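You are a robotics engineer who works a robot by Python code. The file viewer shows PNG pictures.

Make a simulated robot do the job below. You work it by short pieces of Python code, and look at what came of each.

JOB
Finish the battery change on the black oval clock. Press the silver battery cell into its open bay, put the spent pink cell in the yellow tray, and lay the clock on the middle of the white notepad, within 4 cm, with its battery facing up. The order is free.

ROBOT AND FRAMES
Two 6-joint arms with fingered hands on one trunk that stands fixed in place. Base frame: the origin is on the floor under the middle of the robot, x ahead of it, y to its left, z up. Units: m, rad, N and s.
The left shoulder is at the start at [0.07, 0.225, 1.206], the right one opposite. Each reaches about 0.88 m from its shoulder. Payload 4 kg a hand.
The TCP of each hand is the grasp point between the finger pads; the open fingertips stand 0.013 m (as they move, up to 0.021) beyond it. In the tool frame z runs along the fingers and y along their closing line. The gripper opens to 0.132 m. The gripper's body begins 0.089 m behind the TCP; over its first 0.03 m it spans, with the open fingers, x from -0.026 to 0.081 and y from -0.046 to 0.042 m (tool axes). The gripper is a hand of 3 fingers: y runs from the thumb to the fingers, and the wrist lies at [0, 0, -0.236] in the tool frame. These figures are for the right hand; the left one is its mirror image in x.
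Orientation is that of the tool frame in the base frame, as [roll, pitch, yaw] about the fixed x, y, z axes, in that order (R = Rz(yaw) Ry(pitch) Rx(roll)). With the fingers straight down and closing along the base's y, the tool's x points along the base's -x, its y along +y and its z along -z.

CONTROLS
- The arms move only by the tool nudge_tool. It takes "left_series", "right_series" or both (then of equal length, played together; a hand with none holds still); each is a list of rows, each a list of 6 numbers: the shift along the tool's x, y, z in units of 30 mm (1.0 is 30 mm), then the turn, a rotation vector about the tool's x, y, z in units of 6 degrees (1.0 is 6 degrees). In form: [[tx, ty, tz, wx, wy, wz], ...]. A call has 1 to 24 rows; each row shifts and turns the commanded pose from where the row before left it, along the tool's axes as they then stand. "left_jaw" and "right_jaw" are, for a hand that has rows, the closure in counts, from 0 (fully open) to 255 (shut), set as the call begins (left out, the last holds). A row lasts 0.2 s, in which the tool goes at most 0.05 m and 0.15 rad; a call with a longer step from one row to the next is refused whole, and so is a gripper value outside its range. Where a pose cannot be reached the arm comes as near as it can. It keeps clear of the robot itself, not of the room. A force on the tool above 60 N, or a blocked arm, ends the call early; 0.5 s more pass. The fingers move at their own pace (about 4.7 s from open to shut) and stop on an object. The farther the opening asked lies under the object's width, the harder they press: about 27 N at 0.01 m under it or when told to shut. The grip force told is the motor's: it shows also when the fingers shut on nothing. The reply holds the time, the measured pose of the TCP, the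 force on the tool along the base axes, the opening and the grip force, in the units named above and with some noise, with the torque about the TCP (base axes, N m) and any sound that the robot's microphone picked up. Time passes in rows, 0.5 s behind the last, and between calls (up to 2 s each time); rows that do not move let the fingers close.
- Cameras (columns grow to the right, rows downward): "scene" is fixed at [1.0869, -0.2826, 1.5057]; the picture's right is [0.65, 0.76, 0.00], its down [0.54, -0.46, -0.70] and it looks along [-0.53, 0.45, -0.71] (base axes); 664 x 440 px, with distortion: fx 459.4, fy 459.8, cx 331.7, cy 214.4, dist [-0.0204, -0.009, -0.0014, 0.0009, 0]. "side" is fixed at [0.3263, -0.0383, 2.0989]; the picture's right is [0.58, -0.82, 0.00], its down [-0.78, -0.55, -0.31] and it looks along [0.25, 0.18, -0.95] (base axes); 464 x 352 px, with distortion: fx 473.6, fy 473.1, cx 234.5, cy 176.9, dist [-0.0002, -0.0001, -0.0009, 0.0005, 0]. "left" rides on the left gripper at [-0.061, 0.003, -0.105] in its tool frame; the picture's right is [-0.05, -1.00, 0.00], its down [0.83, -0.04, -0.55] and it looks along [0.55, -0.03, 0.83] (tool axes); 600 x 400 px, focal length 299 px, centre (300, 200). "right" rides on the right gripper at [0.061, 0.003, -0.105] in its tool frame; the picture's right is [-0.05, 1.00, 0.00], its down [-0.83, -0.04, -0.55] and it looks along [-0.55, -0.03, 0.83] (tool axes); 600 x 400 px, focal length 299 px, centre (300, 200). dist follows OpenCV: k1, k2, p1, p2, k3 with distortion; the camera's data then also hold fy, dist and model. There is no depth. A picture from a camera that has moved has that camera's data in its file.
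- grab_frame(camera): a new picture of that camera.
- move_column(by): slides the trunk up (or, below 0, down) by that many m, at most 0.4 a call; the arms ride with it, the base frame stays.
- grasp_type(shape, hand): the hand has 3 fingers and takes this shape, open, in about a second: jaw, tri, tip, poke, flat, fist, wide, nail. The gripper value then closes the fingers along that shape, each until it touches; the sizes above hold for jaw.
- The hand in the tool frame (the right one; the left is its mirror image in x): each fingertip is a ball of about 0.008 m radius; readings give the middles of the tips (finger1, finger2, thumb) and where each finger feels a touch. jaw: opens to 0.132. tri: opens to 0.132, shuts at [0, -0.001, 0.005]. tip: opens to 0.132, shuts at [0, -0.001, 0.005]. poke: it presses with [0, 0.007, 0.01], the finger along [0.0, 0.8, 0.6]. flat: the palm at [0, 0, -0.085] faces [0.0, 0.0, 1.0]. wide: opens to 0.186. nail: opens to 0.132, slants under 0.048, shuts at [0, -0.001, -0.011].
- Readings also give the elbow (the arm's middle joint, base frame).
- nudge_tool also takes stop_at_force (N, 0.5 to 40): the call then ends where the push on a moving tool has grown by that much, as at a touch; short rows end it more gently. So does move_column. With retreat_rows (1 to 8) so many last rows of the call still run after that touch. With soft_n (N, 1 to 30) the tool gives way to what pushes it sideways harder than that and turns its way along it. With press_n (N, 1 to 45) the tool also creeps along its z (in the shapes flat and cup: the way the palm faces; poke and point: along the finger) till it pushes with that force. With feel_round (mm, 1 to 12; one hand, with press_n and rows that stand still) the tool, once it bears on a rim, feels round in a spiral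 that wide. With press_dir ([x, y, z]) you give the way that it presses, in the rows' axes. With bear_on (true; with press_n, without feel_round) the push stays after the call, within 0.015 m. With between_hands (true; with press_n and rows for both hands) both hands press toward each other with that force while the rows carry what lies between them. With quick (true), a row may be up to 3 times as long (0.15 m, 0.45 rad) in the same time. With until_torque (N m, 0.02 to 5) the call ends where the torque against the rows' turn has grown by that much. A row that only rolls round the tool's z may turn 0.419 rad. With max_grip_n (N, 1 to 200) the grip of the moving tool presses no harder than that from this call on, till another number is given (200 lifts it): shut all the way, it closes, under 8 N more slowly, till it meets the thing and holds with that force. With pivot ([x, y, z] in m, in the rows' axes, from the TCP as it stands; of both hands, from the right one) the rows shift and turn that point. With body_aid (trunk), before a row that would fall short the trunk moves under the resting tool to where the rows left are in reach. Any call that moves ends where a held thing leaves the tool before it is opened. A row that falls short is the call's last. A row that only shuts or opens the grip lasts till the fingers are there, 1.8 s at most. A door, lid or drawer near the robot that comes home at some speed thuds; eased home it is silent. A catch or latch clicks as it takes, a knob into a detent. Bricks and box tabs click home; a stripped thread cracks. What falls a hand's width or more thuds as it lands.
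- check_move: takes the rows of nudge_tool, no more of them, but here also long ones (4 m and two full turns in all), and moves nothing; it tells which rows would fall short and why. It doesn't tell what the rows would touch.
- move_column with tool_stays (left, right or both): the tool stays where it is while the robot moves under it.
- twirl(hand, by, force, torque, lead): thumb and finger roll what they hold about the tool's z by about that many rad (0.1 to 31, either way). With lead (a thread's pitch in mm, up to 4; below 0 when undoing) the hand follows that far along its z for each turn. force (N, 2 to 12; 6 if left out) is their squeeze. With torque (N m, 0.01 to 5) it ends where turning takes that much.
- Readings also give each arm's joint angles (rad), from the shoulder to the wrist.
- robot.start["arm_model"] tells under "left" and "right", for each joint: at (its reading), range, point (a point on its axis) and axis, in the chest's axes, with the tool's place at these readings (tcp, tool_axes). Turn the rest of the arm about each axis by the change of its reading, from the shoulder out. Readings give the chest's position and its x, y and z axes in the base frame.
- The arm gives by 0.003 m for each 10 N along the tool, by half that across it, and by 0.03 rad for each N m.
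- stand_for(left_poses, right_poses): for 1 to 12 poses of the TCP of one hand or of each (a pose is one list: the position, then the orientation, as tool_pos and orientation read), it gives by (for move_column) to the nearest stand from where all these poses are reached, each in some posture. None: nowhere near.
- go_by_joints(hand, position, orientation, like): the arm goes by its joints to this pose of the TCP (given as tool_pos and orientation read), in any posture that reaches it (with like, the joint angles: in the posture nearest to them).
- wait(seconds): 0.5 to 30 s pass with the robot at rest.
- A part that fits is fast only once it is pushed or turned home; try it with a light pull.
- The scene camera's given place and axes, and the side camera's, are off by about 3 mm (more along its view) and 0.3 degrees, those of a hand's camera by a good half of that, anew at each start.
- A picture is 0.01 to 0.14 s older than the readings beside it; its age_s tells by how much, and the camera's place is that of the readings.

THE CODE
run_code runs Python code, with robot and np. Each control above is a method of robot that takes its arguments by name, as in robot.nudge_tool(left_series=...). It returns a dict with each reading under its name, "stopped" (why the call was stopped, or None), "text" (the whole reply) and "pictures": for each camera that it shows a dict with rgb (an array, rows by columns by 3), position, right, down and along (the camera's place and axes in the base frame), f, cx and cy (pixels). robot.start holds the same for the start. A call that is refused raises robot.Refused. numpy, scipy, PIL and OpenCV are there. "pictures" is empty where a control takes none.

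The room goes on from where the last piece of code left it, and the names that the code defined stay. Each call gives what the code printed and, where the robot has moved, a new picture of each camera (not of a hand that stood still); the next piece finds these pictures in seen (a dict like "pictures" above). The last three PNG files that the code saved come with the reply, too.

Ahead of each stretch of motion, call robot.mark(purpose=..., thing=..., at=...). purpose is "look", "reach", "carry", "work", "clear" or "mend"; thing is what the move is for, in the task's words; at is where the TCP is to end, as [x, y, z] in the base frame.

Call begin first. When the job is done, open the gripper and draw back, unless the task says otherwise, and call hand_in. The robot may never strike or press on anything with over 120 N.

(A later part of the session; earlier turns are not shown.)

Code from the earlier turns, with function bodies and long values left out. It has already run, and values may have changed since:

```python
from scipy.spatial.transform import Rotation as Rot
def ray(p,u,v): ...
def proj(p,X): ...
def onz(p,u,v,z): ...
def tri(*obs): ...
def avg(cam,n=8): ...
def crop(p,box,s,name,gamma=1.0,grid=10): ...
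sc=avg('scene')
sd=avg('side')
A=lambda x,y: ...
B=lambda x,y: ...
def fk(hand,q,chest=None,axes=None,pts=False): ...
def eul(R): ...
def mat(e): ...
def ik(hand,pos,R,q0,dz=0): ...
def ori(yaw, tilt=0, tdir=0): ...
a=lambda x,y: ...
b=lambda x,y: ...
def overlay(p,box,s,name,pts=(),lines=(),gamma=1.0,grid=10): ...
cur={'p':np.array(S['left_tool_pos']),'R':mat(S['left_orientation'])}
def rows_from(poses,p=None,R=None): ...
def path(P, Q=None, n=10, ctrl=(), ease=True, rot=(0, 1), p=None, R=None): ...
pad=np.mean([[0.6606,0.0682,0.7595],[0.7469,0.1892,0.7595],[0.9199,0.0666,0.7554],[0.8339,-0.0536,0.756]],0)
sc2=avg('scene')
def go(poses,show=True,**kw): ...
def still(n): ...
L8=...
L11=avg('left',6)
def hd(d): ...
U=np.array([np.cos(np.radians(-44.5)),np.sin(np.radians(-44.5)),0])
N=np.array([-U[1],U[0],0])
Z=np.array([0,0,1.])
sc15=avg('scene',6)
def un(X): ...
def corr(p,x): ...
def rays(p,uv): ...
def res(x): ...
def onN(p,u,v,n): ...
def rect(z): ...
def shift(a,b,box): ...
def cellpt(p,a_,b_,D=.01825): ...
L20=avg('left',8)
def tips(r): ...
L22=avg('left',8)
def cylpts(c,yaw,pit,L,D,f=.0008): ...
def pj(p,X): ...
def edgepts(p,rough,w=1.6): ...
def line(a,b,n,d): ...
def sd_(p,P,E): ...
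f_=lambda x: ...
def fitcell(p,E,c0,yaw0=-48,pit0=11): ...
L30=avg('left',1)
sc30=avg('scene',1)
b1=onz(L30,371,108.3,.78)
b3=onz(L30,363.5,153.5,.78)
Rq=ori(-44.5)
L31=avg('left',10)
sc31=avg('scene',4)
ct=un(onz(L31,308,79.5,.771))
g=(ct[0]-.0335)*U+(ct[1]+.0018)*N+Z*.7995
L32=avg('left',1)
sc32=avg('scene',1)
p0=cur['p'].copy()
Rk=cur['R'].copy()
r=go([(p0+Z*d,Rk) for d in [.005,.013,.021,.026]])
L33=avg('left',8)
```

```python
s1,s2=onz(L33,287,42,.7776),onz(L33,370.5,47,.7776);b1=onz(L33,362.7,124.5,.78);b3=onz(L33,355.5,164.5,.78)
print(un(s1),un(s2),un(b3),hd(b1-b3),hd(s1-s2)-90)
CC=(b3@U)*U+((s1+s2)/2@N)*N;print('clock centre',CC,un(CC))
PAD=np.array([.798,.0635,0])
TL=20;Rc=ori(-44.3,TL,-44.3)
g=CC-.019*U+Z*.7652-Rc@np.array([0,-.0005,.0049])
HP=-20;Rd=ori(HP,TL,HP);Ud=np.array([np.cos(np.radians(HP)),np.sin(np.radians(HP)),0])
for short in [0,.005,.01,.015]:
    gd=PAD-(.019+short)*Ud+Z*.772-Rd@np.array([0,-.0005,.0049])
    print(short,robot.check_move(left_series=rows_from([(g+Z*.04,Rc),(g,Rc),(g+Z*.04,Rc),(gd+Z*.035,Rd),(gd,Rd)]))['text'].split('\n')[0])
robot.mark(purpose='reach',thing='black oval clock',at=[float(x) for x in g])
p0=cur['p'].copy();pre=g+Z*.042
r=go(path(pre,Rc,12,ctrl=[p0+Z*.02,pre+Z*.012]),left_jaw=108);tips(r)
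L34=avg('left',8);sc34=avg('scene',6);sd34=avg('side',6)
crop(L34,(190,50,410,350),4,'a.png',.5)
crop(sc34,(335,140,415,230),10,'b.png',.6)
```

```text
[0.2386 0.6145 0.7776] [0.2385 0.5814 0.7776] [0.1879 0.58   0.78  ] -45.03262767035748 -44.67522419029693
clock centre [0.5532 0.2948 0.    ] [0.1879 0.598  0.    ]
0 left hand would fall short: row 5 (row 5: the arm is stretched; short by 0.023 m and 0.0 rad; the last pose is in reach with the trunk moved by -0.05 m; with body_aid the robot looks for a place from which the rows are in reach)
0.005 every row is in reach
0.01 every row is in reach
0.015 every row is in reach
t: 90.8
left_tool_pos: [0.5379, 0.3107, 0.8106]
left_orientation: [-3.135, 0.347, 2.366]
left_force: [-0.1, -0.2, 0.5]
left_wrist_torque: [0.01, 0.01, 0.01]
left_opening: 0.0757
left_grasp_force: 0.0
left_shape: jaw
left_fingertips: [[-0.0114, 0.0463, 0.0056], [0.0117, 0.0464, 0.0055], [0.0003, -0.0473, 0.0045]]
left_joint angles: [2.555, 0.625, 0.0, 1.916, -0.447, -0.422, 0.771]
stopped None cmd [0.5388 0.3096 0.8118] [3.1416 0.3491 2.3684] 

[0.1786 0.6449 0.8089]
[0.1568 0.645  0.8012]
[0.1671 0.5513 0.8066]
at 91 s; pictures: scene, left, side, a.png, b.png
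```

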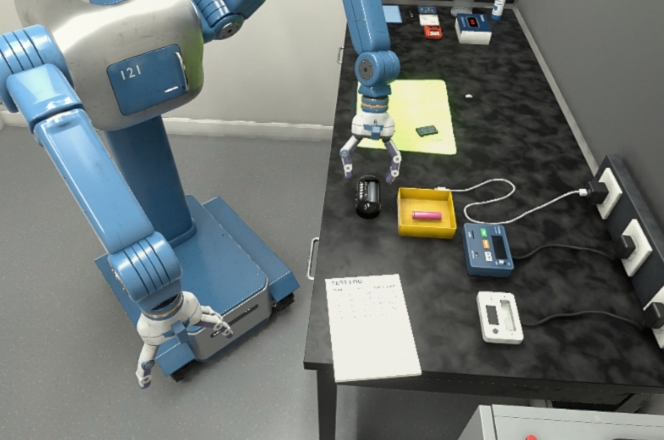

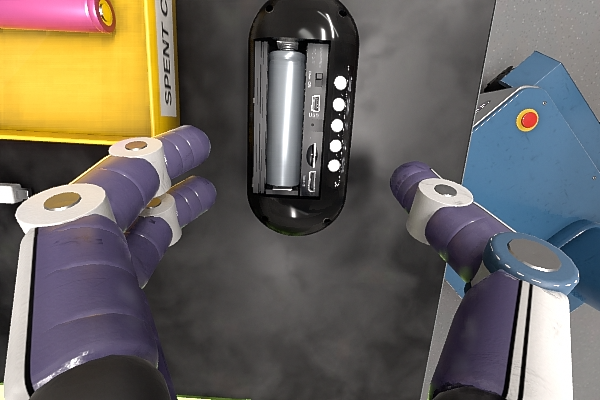

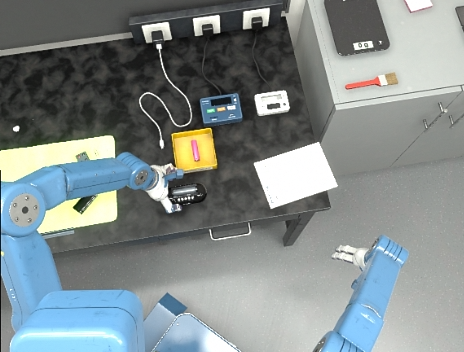

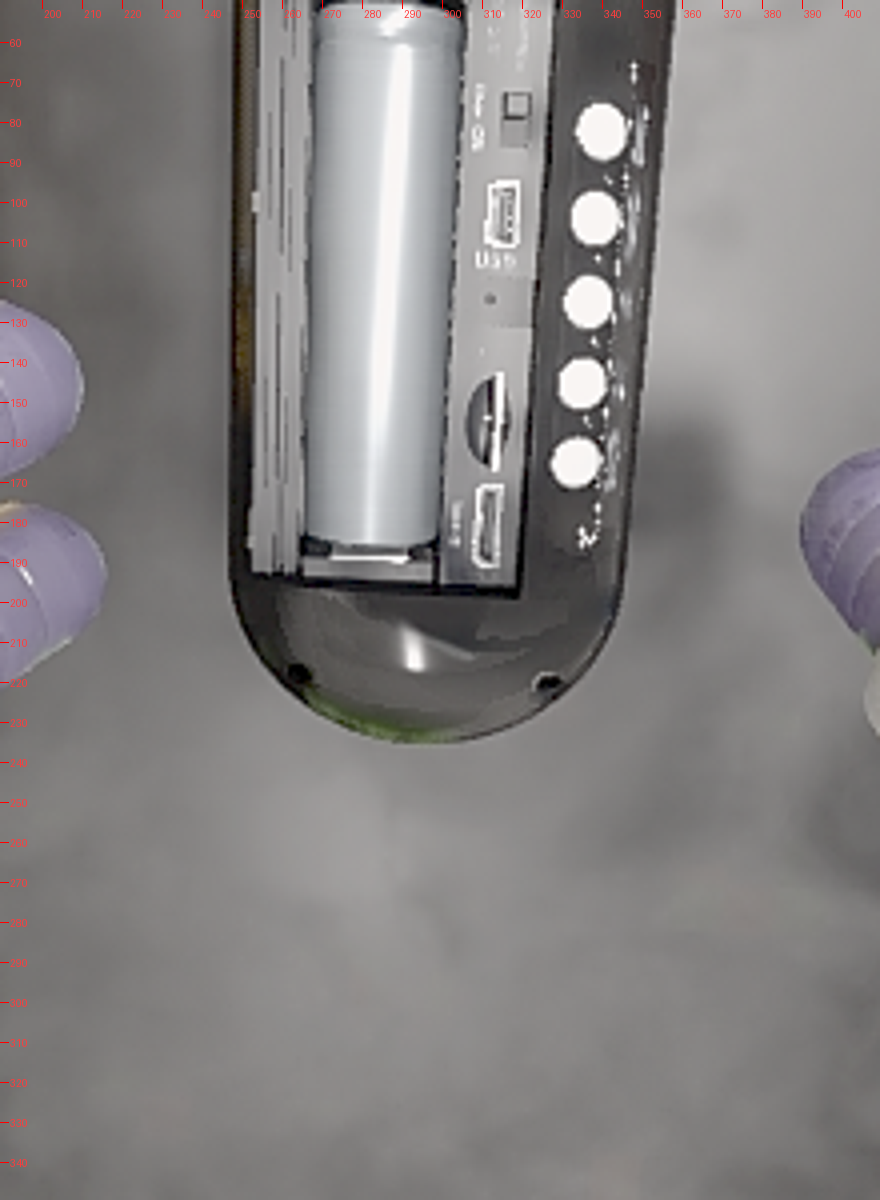

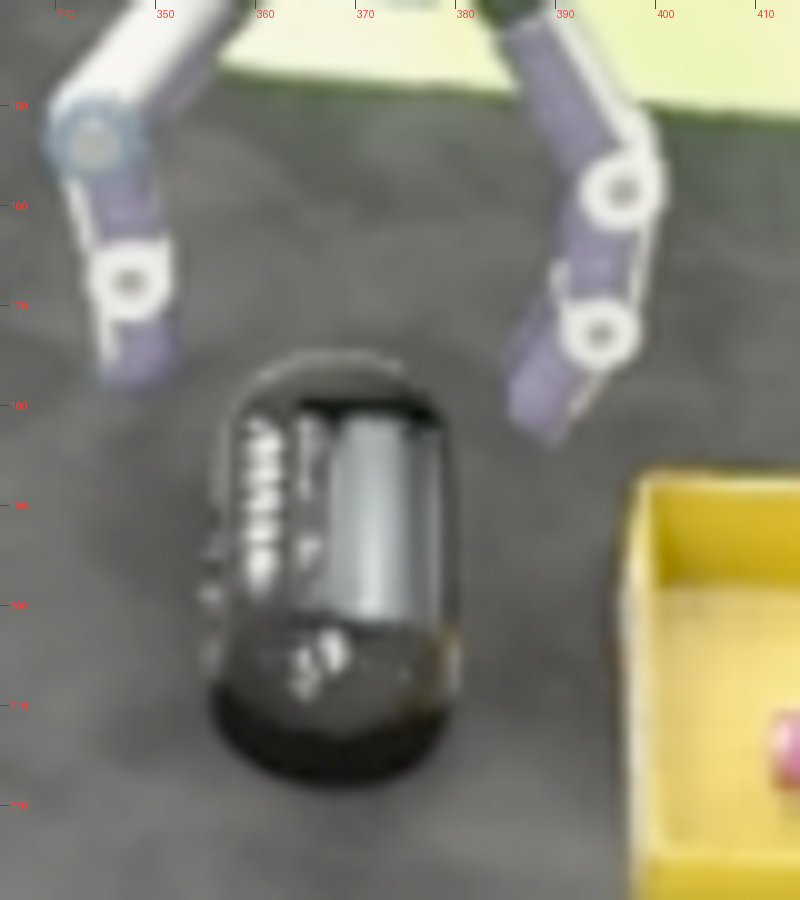

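```python
print(un(onz(L34,336.5,124.5,.78)),un(onz(L34,264.5,218,.7776)),un(onz(L34,326.5,220.5,.7776)))
g=cur['p']+U*.0025-Z*.0395
robot.mark(purpose='reach',thing='black oval clock',at=[float(x) for x in g])
r=go(path(g,Rc,6));tips(r)
if np.linalg.norm(r['left_force'])<4:
    r=go(still(6),left_jaw=200,max_grip_n=20);tips(r)
L35=avg('left',4);sc35=avg('scene',4)
crop(L35,(160,0,450,300),4,'a.png',.5)
crop(sc35,(335,140,415,230),10,'b.png',.6)
```

```text
[0.1901 0.58   0.78  ] [0.1399 0.6143 0.7776] [0.1399 0.5811 0.7776]
t: 92.3
left_tool_pos: [0.541, 0.3085, 0.7717]
left_orientation: [3.14, 0.348, 2.371]
left_force: [-0.3, -0.6, 0.1]
left_wrist_torque: [0.02, -0.04, -0.01]
left_opening: 0.0757
left_grasp_force: 0.0
left_shape: jaw
left_fingertips: [[-0.0114, 0.0463, 0.0056], [0.0117, 0.0464, 0.0055], [0.0003, -0.0473, 0.0045]]
left_joint angles: [2.435, 0.592, 0.0, 1.894, -0.344, -0.319, 0.672]
stopped None cmd [0.5397 0.3089 0.7711] [3.1416 0.3491 2.3684] 

[0.182  0.6456 0.7704]
[0.1602 0.6456 0.7626]
[0.1712 0.5519 0.7673]
t: 94.3
left_tool_pos: [0.541, 0.3083, 0.7718]
left_orientation: [3.138, 0.348, 2.371]
left_force: [0.6, -0.2, 0.0]
left_mean force: [0.06, 0.29, 0.09]
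left_wrist_torque: [-0.03, -0.03, 0.02]
left_opening: 0.0499
left_grasp_force: 19.7
left_shape: jaw
left_fingertips: [[-0.0116, 0.0327, 0.0051], [0.0119, 0.0329, 0.0046], [0.0002, -0.0339, 0.004]]
left_touch: [[-0.0115, 0.0271, 0.0052], [0.0119, 0.0284, 0.0051], [-0.0002, -0.028, 0.0038]]
left_joint angles: [2.436, 0.592, 0.0, 1.894, -0.344, -0.319, 0.674]
stopped None cmd [0.541  0.3085 0.7717] [3.14  0.348 2.371] 

[0.1822 0.6319 0.7711]
[0.1599 0.6319 0.7635]
[0.1712 0.5652 0.7679]
at 94 s; pictures: scene, left, side, a.png, b.png
```

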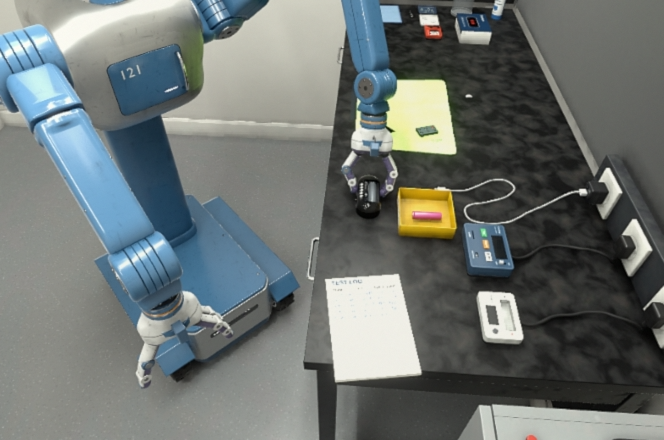

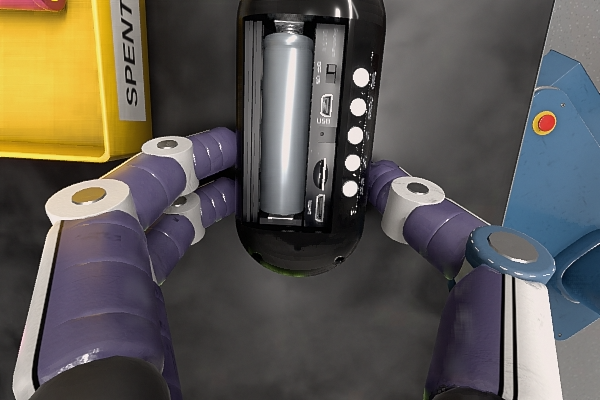

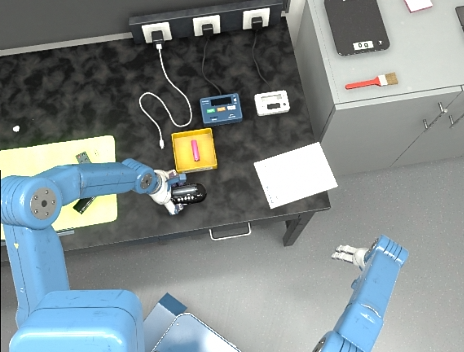

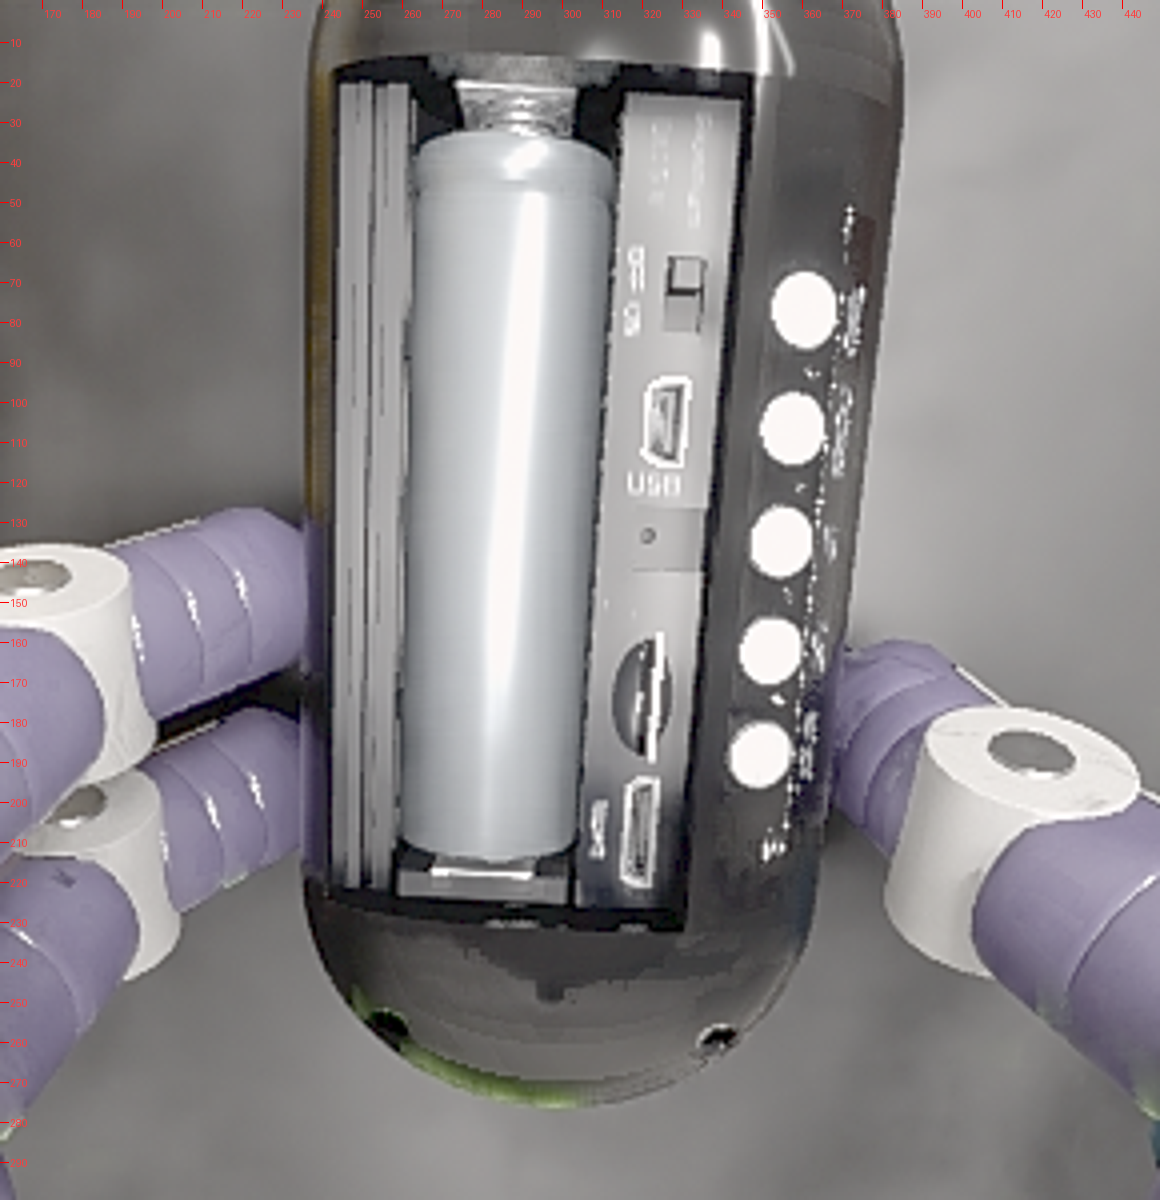

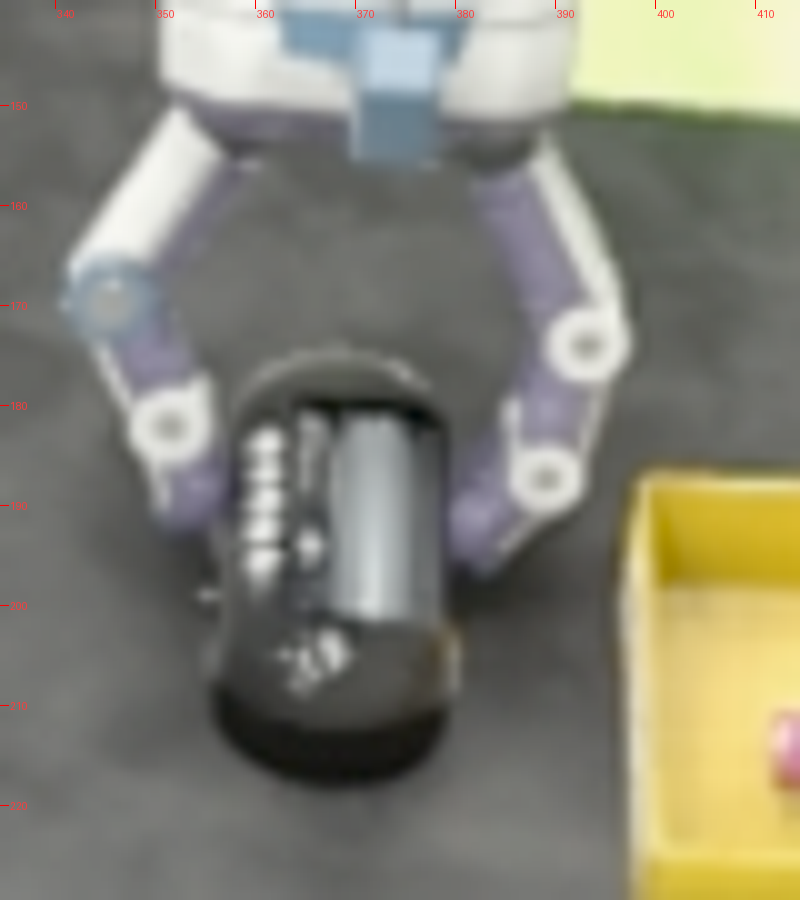

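```python
gp,gR=cur['p'].copy(),cur['R'].copy()
CCt=gR.T@(.1897*U+.5985*N+Z*.7513-gp)      # middle of the clock's underside, in the tool frame
Rd=Rot.from_euler('z',HP+44.3,degrees=True).as_matrix()@gR
gd=PAD-.006*Ud+Z*.759-Rd@CCt
robot.mark(purpose='carry',thing='black oval clock',at=[float(x) for x in gd])
ps=path(gd+Z*.012,Rd,20,ctrl=[gp+Z*.055,gp+Z*.07+U*.05,gd+Z*.06-U*.04,gd+Z*.045],rot=(.3,.95))
ck=robot.check_move(left_series=rows_from(ps+[(gd-Z*.005,Rd)]))['text'];print(ck, np.linalg.norm(np.array(rows_from(ps))[:,:3],axis=1).max()*.03)
if ck.startswith('every'):
    r=go(ps)
    L36=avg('left',2);sc36=avg('scene',3);sd36=avg('side',3)
    print(shift(L35,L36,(345,65,375,120)),shift(L35,L36,(338,150,365,200)))
    crop(sc36,(295,235,440,395),6,'a.png')
```

```text
every row is in reach
left fingertips at the last pose, as now bent (base frame): [[0.797, 0.101, 0.774], [0.776, 0.108, 0.765], [0.763, 0.042, 0.77]] 0.03708132458284077
t: 98.8
left_tool_pos: [0.7747, 0.0744, 0.7924]
left_orientation: [3.135, 0.342, 2.796]
left_force: [-1.2, 0.3, -0.7]
left_wrist_torque: [-0.01, 0.09, -0.01]
left_opening: 0.0497
left_grasp_force: 20.2
left_shape: jaw
left_fingertips: [[-0.0116, 0.0327, 0.0051], [0.0119, 0.0329, 0.0046], [0.0002, -0.0339, 0.004]]
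left_touch: [[-0.0112, 0.0281, 0.0064], [0.011, 0.0272, 0.0041], [0.0, -0.0279, 0.0033]]
left_joint angles: [1.852, -0.216, 0.0, 0.674, 0.124, -0.815, 1.377]
stopped None cmd [0.7739 0.073  0.7915] [3.138  0.348  2.7951] 

[-0.4192 -0.9129] [ 0.1964 -1.1535]
at 99 s; pictures: scene, left, side, a.png
```

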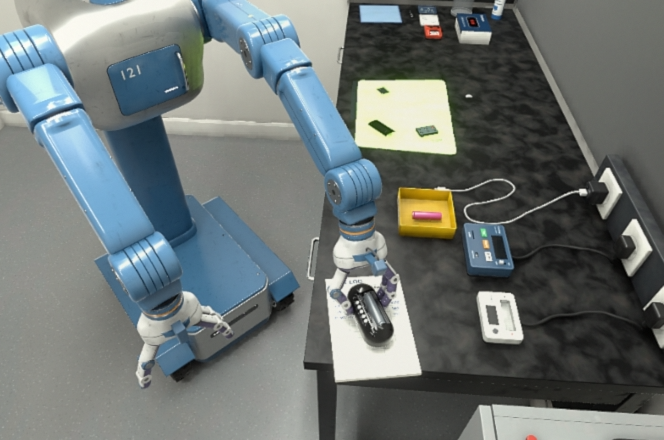

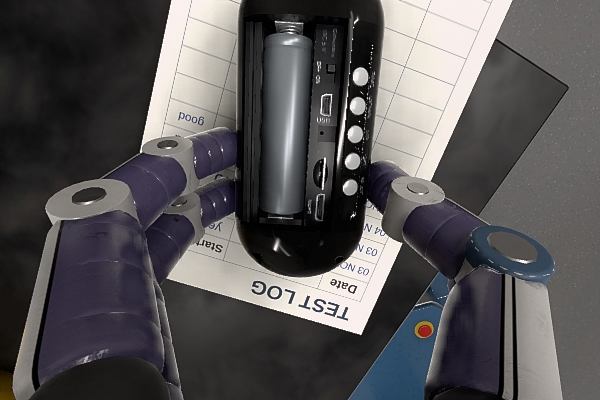

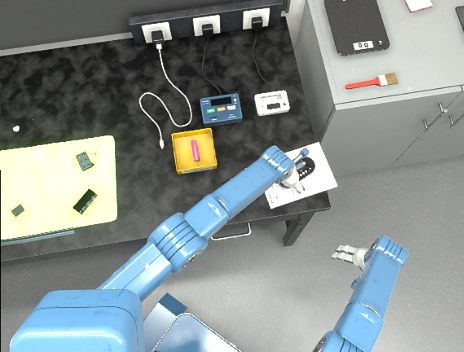

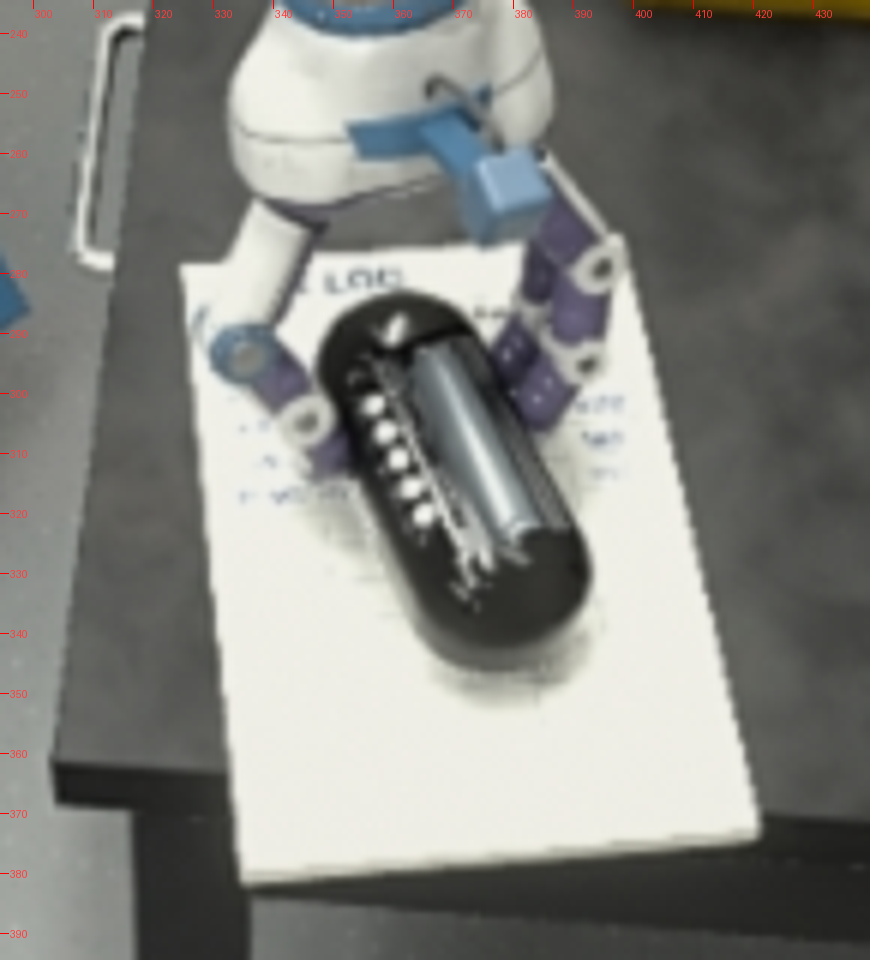

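```python
p0=cur['p'].copy()
ps=[(p0-Z*d-Ud*.0008,Rd) for d in np.r_[.003,.006,np.arange(.008,.021,.0012)]]
print(robot.check_move(left_series=rows_from(ps))['text'])
r=go(ps,stop_at_force=3);tips(r)
print('underside',cur['p']+cur['R']@CCt)
```

```text
every row is in reach
left fingertips at the last pose, as now bent (base frame): [[0.796, 0.101, 0.771], [0.775, 0.109, 0.762], [0.763, 0.042, 0.767]]
t: 101.3
left_tool_pos: [0.7753, 0.0745, 0.7802]
left_orientation: [3.134, 0.349, 2.801]
left_force: [0.0, -0.8, -1.2]
left_wrist_torque: [0.0, -0.03, -0.03]
left_opening: 0.0497
left_grasp_force: 20.0
left_shape: jaw
left_fingertips: [[-0.0116, 0.0327, 0.0051], [0.0119, 0.0329, 0.0046], [0.0002, -0.0339, 0.004]]
left_touch: [[-0.0118, 0.0287, 0.0056], [0.0125, 0.0279, 0.0054], [0.0003, -0.0281, 0.0036]]
left_joint angles: [1.834, -0.215, 0.0, 0.682, 0.124, -0.78, 1.377]
stopped in row 10 (left hand): the force on the tool changed by as much as was asked; the commanded pose now lies on the row's line, as far along as the tool got
stopped stopped in row 10 (left hand): the force on the tool changed by as much as was asked; the commanded pose now lies on the row's line, as far along as the tool got cmd [0.7739 0.0747 0.7724] [3.138  0.348  2.7951] 

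[0.4983 0.6315 0.7796]
[0.4781 0.6223 0.772 ]
[0.5162 0.5664 0.7761]
underside [0.7939 0.0673 0.7597]
at 101 s; pictures: scene, left, side
```

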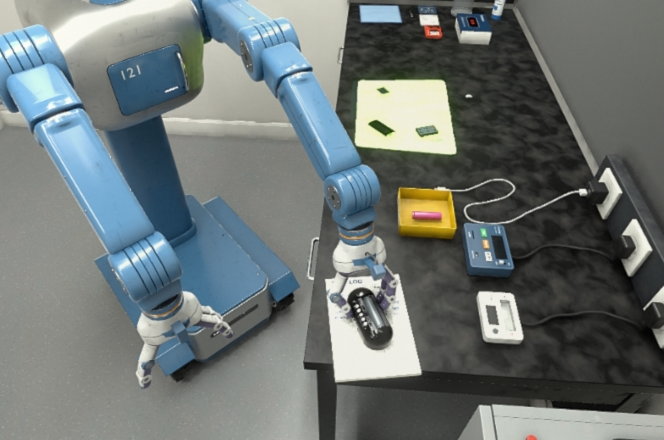

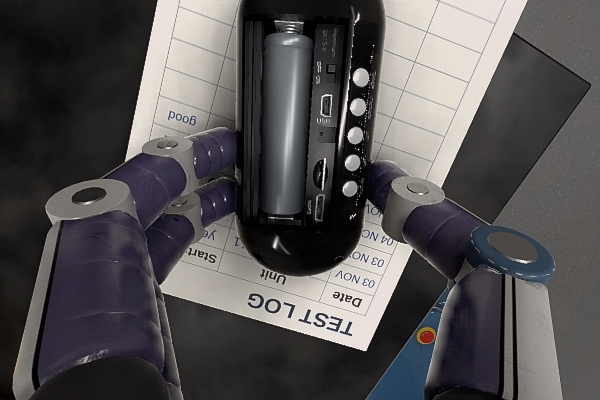

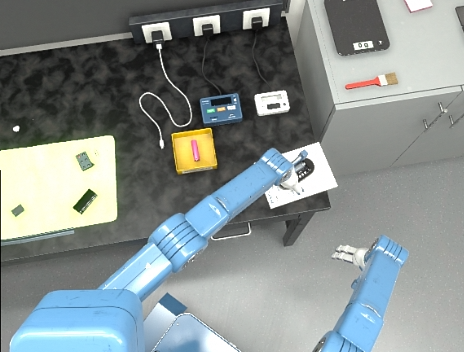

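```python
p0=cur['p'].copy();Rk=cur['R'].copy();p1=p0-Z*.0008
end=p0-Ud*.13+Z*.16+np.array([0,.02,0])
robot.mark(purpose='clear',thing='black oval clock',at=[float(x) for x in end])
ps=[(p1,Rk)]*4+path(end,Rk,12,ctrl=[p1-Rk[:,2]*.10],p=p1,R=Rk)
ck=robot.check_move(left_series=rows_from(ps))['text'];print(ck)
if ck.startswith('every'):
    r=go(ps,left_jaw=40)
scF=avg('scene',8);sdF=avg('side',8);LF=avg('left',4)
crop(scF,(295,160,540,400),4,'a.png',.8,20)
crop(sdF,(120,80,350,240),5,'b.png',.8,20)
crop(scF,(335,278,405,358),12,'c.png',.7)
for n,box in [('tray',(395,222,460,242)),('pad near',(322,350,428,386)),('pad far',(322,270,345,290)),('tester',(460,220,518,280)),('white box',(474,288,526,346)),('cable',(455,176,520,200)),('mat',(352,110,458,158))]: print(n,shift(sc,scF,box))
```

```text
every row is in reach
left fingertips at the last pose, as now bent (base frame): [[0.674, 0.167, 0.938], [0.652, 0.175, 0.93], [0.64, 0.108, 0.934]]
t: 106.2
left_tool_pos: [0.6509, 0.141, 0.9377]
left_orientation: [3.135, 0.356, 2.798]
left_force: [-0.2, 0.6, 0.4]
left_wrist_torque: [0.03, -0.02, -0.01]
left_opening: 0.1096
left_grasp_force: 0.1
left_shape: jaw
left_fingertips: [[-0.0111, 0.0625, 0.0053], [0.0118, 0.0627, 0.0063], [0.0, -0.0656, 0.0041]]
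left_joint angles: [2.569, -0.166, 0.0, 1.571, 0.353, -0.649, 1.098]
stopped None cmd [0.6531 0.139  0.9402] [3.134 0.349 2.801] 

tray [0.1197 0.5523]
pad near [0.0171 0.0336]
pad far [0.0097 0.0097]
tester [0.0128 0.0038]
white box [ 0.0117 -0.004 ]
cable [-0.0082 -0.0086]
mat [ 0.1719 -0.0151]
at 106 s; pictures: scene, left, side, a.png, b.png, c.png
```

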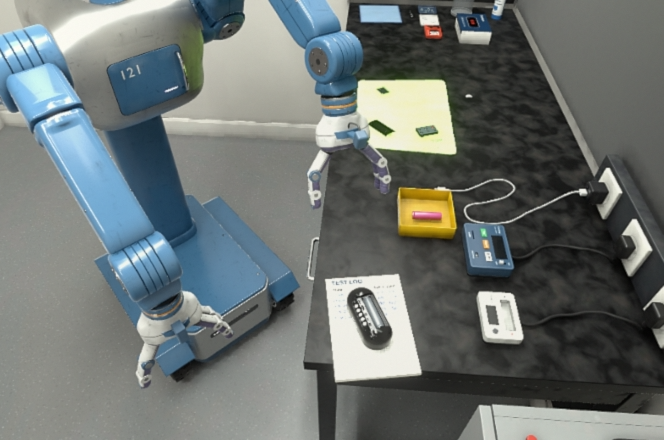

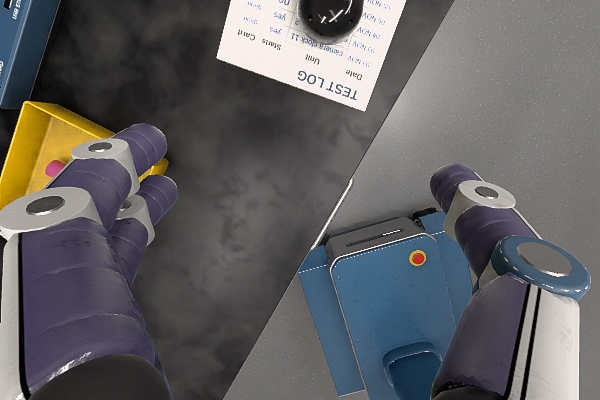

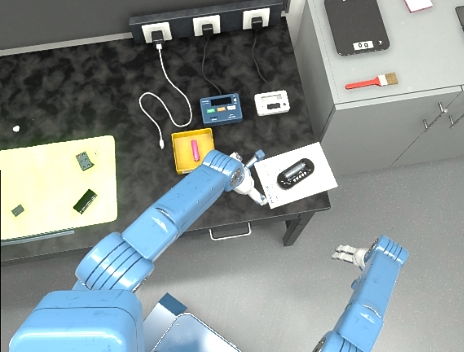

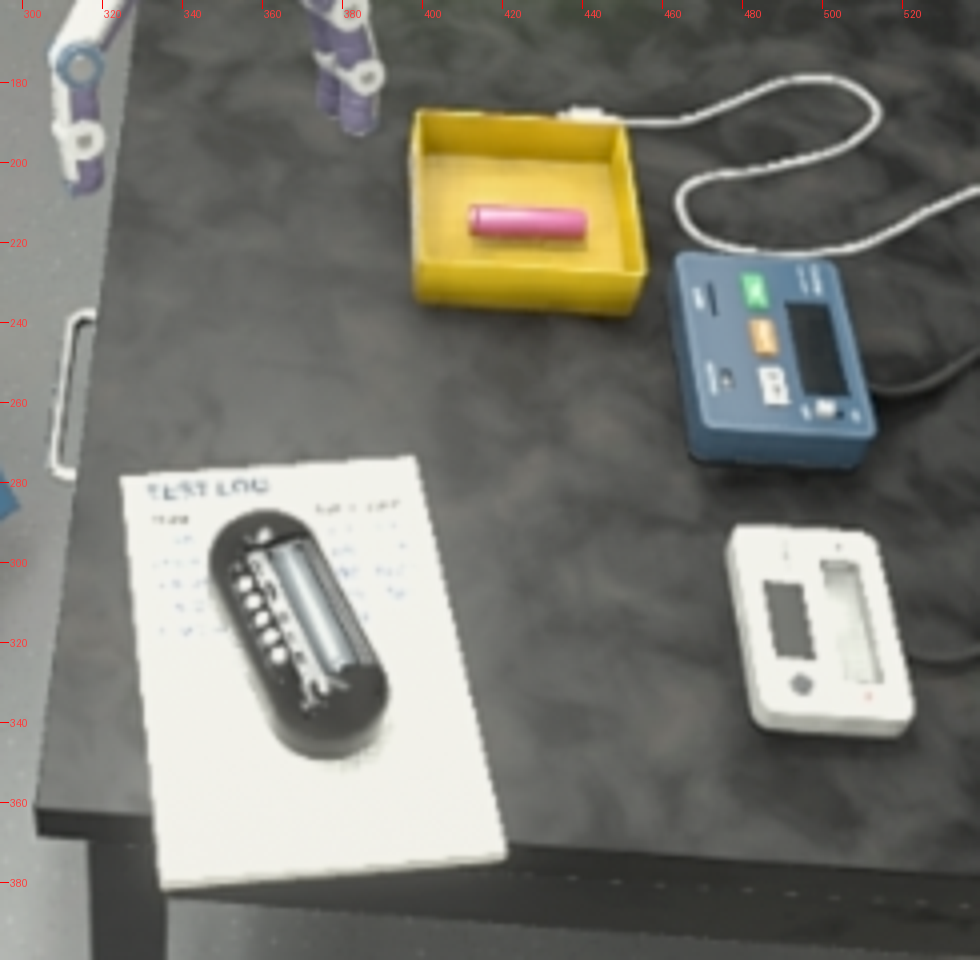

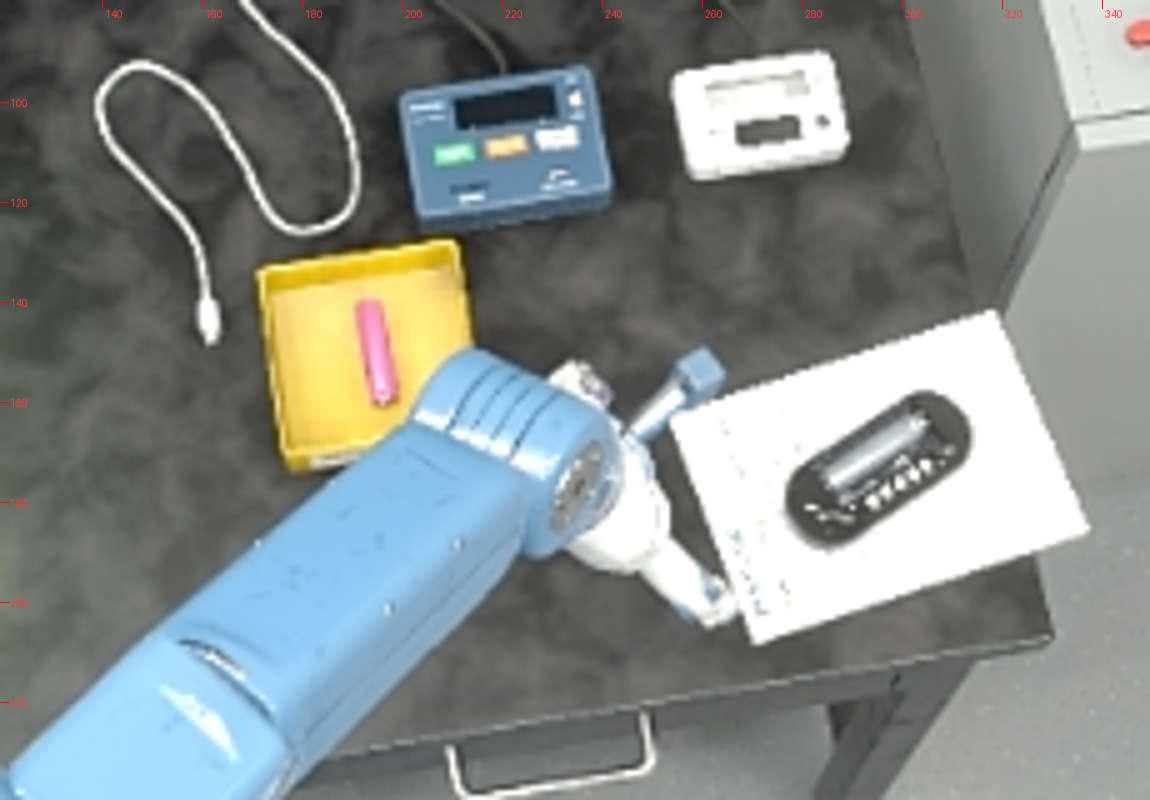

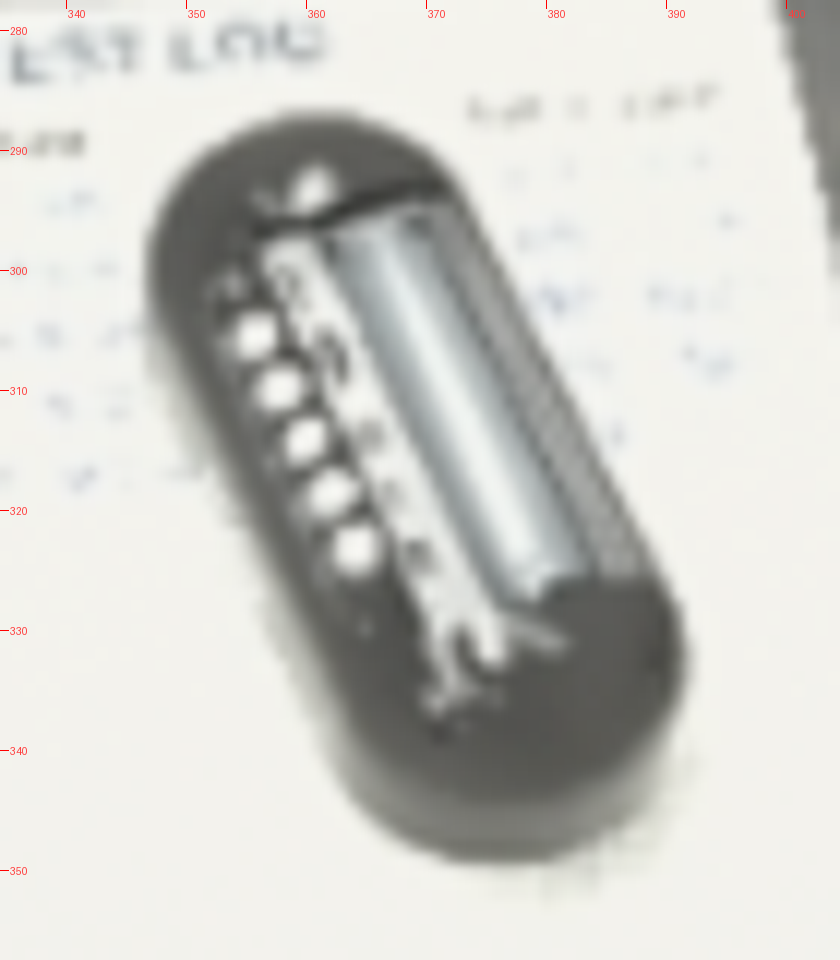

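```python
X,e=tri((scF,369,318),(sdF,120+879/5-.5,80+469/5-.5));print(X,pad,np.linalg.norm((X-pad)[:2]))
print('tray shift',shift(sc,sc2,(395,222,460,242)),shift(sc,sc15,(395,222,460,242)))
```

```text
[0.7882 0.0674 0.771 ] [0.7903 0.0676 0.7576] 0.002145730522545776
tray shift [-0.0499  0.1512] [0.0912 0.5154]
at 106 s; pictures: none, as the robot has not moved
```

Request:
hand_in()

```text
Handed in.
```

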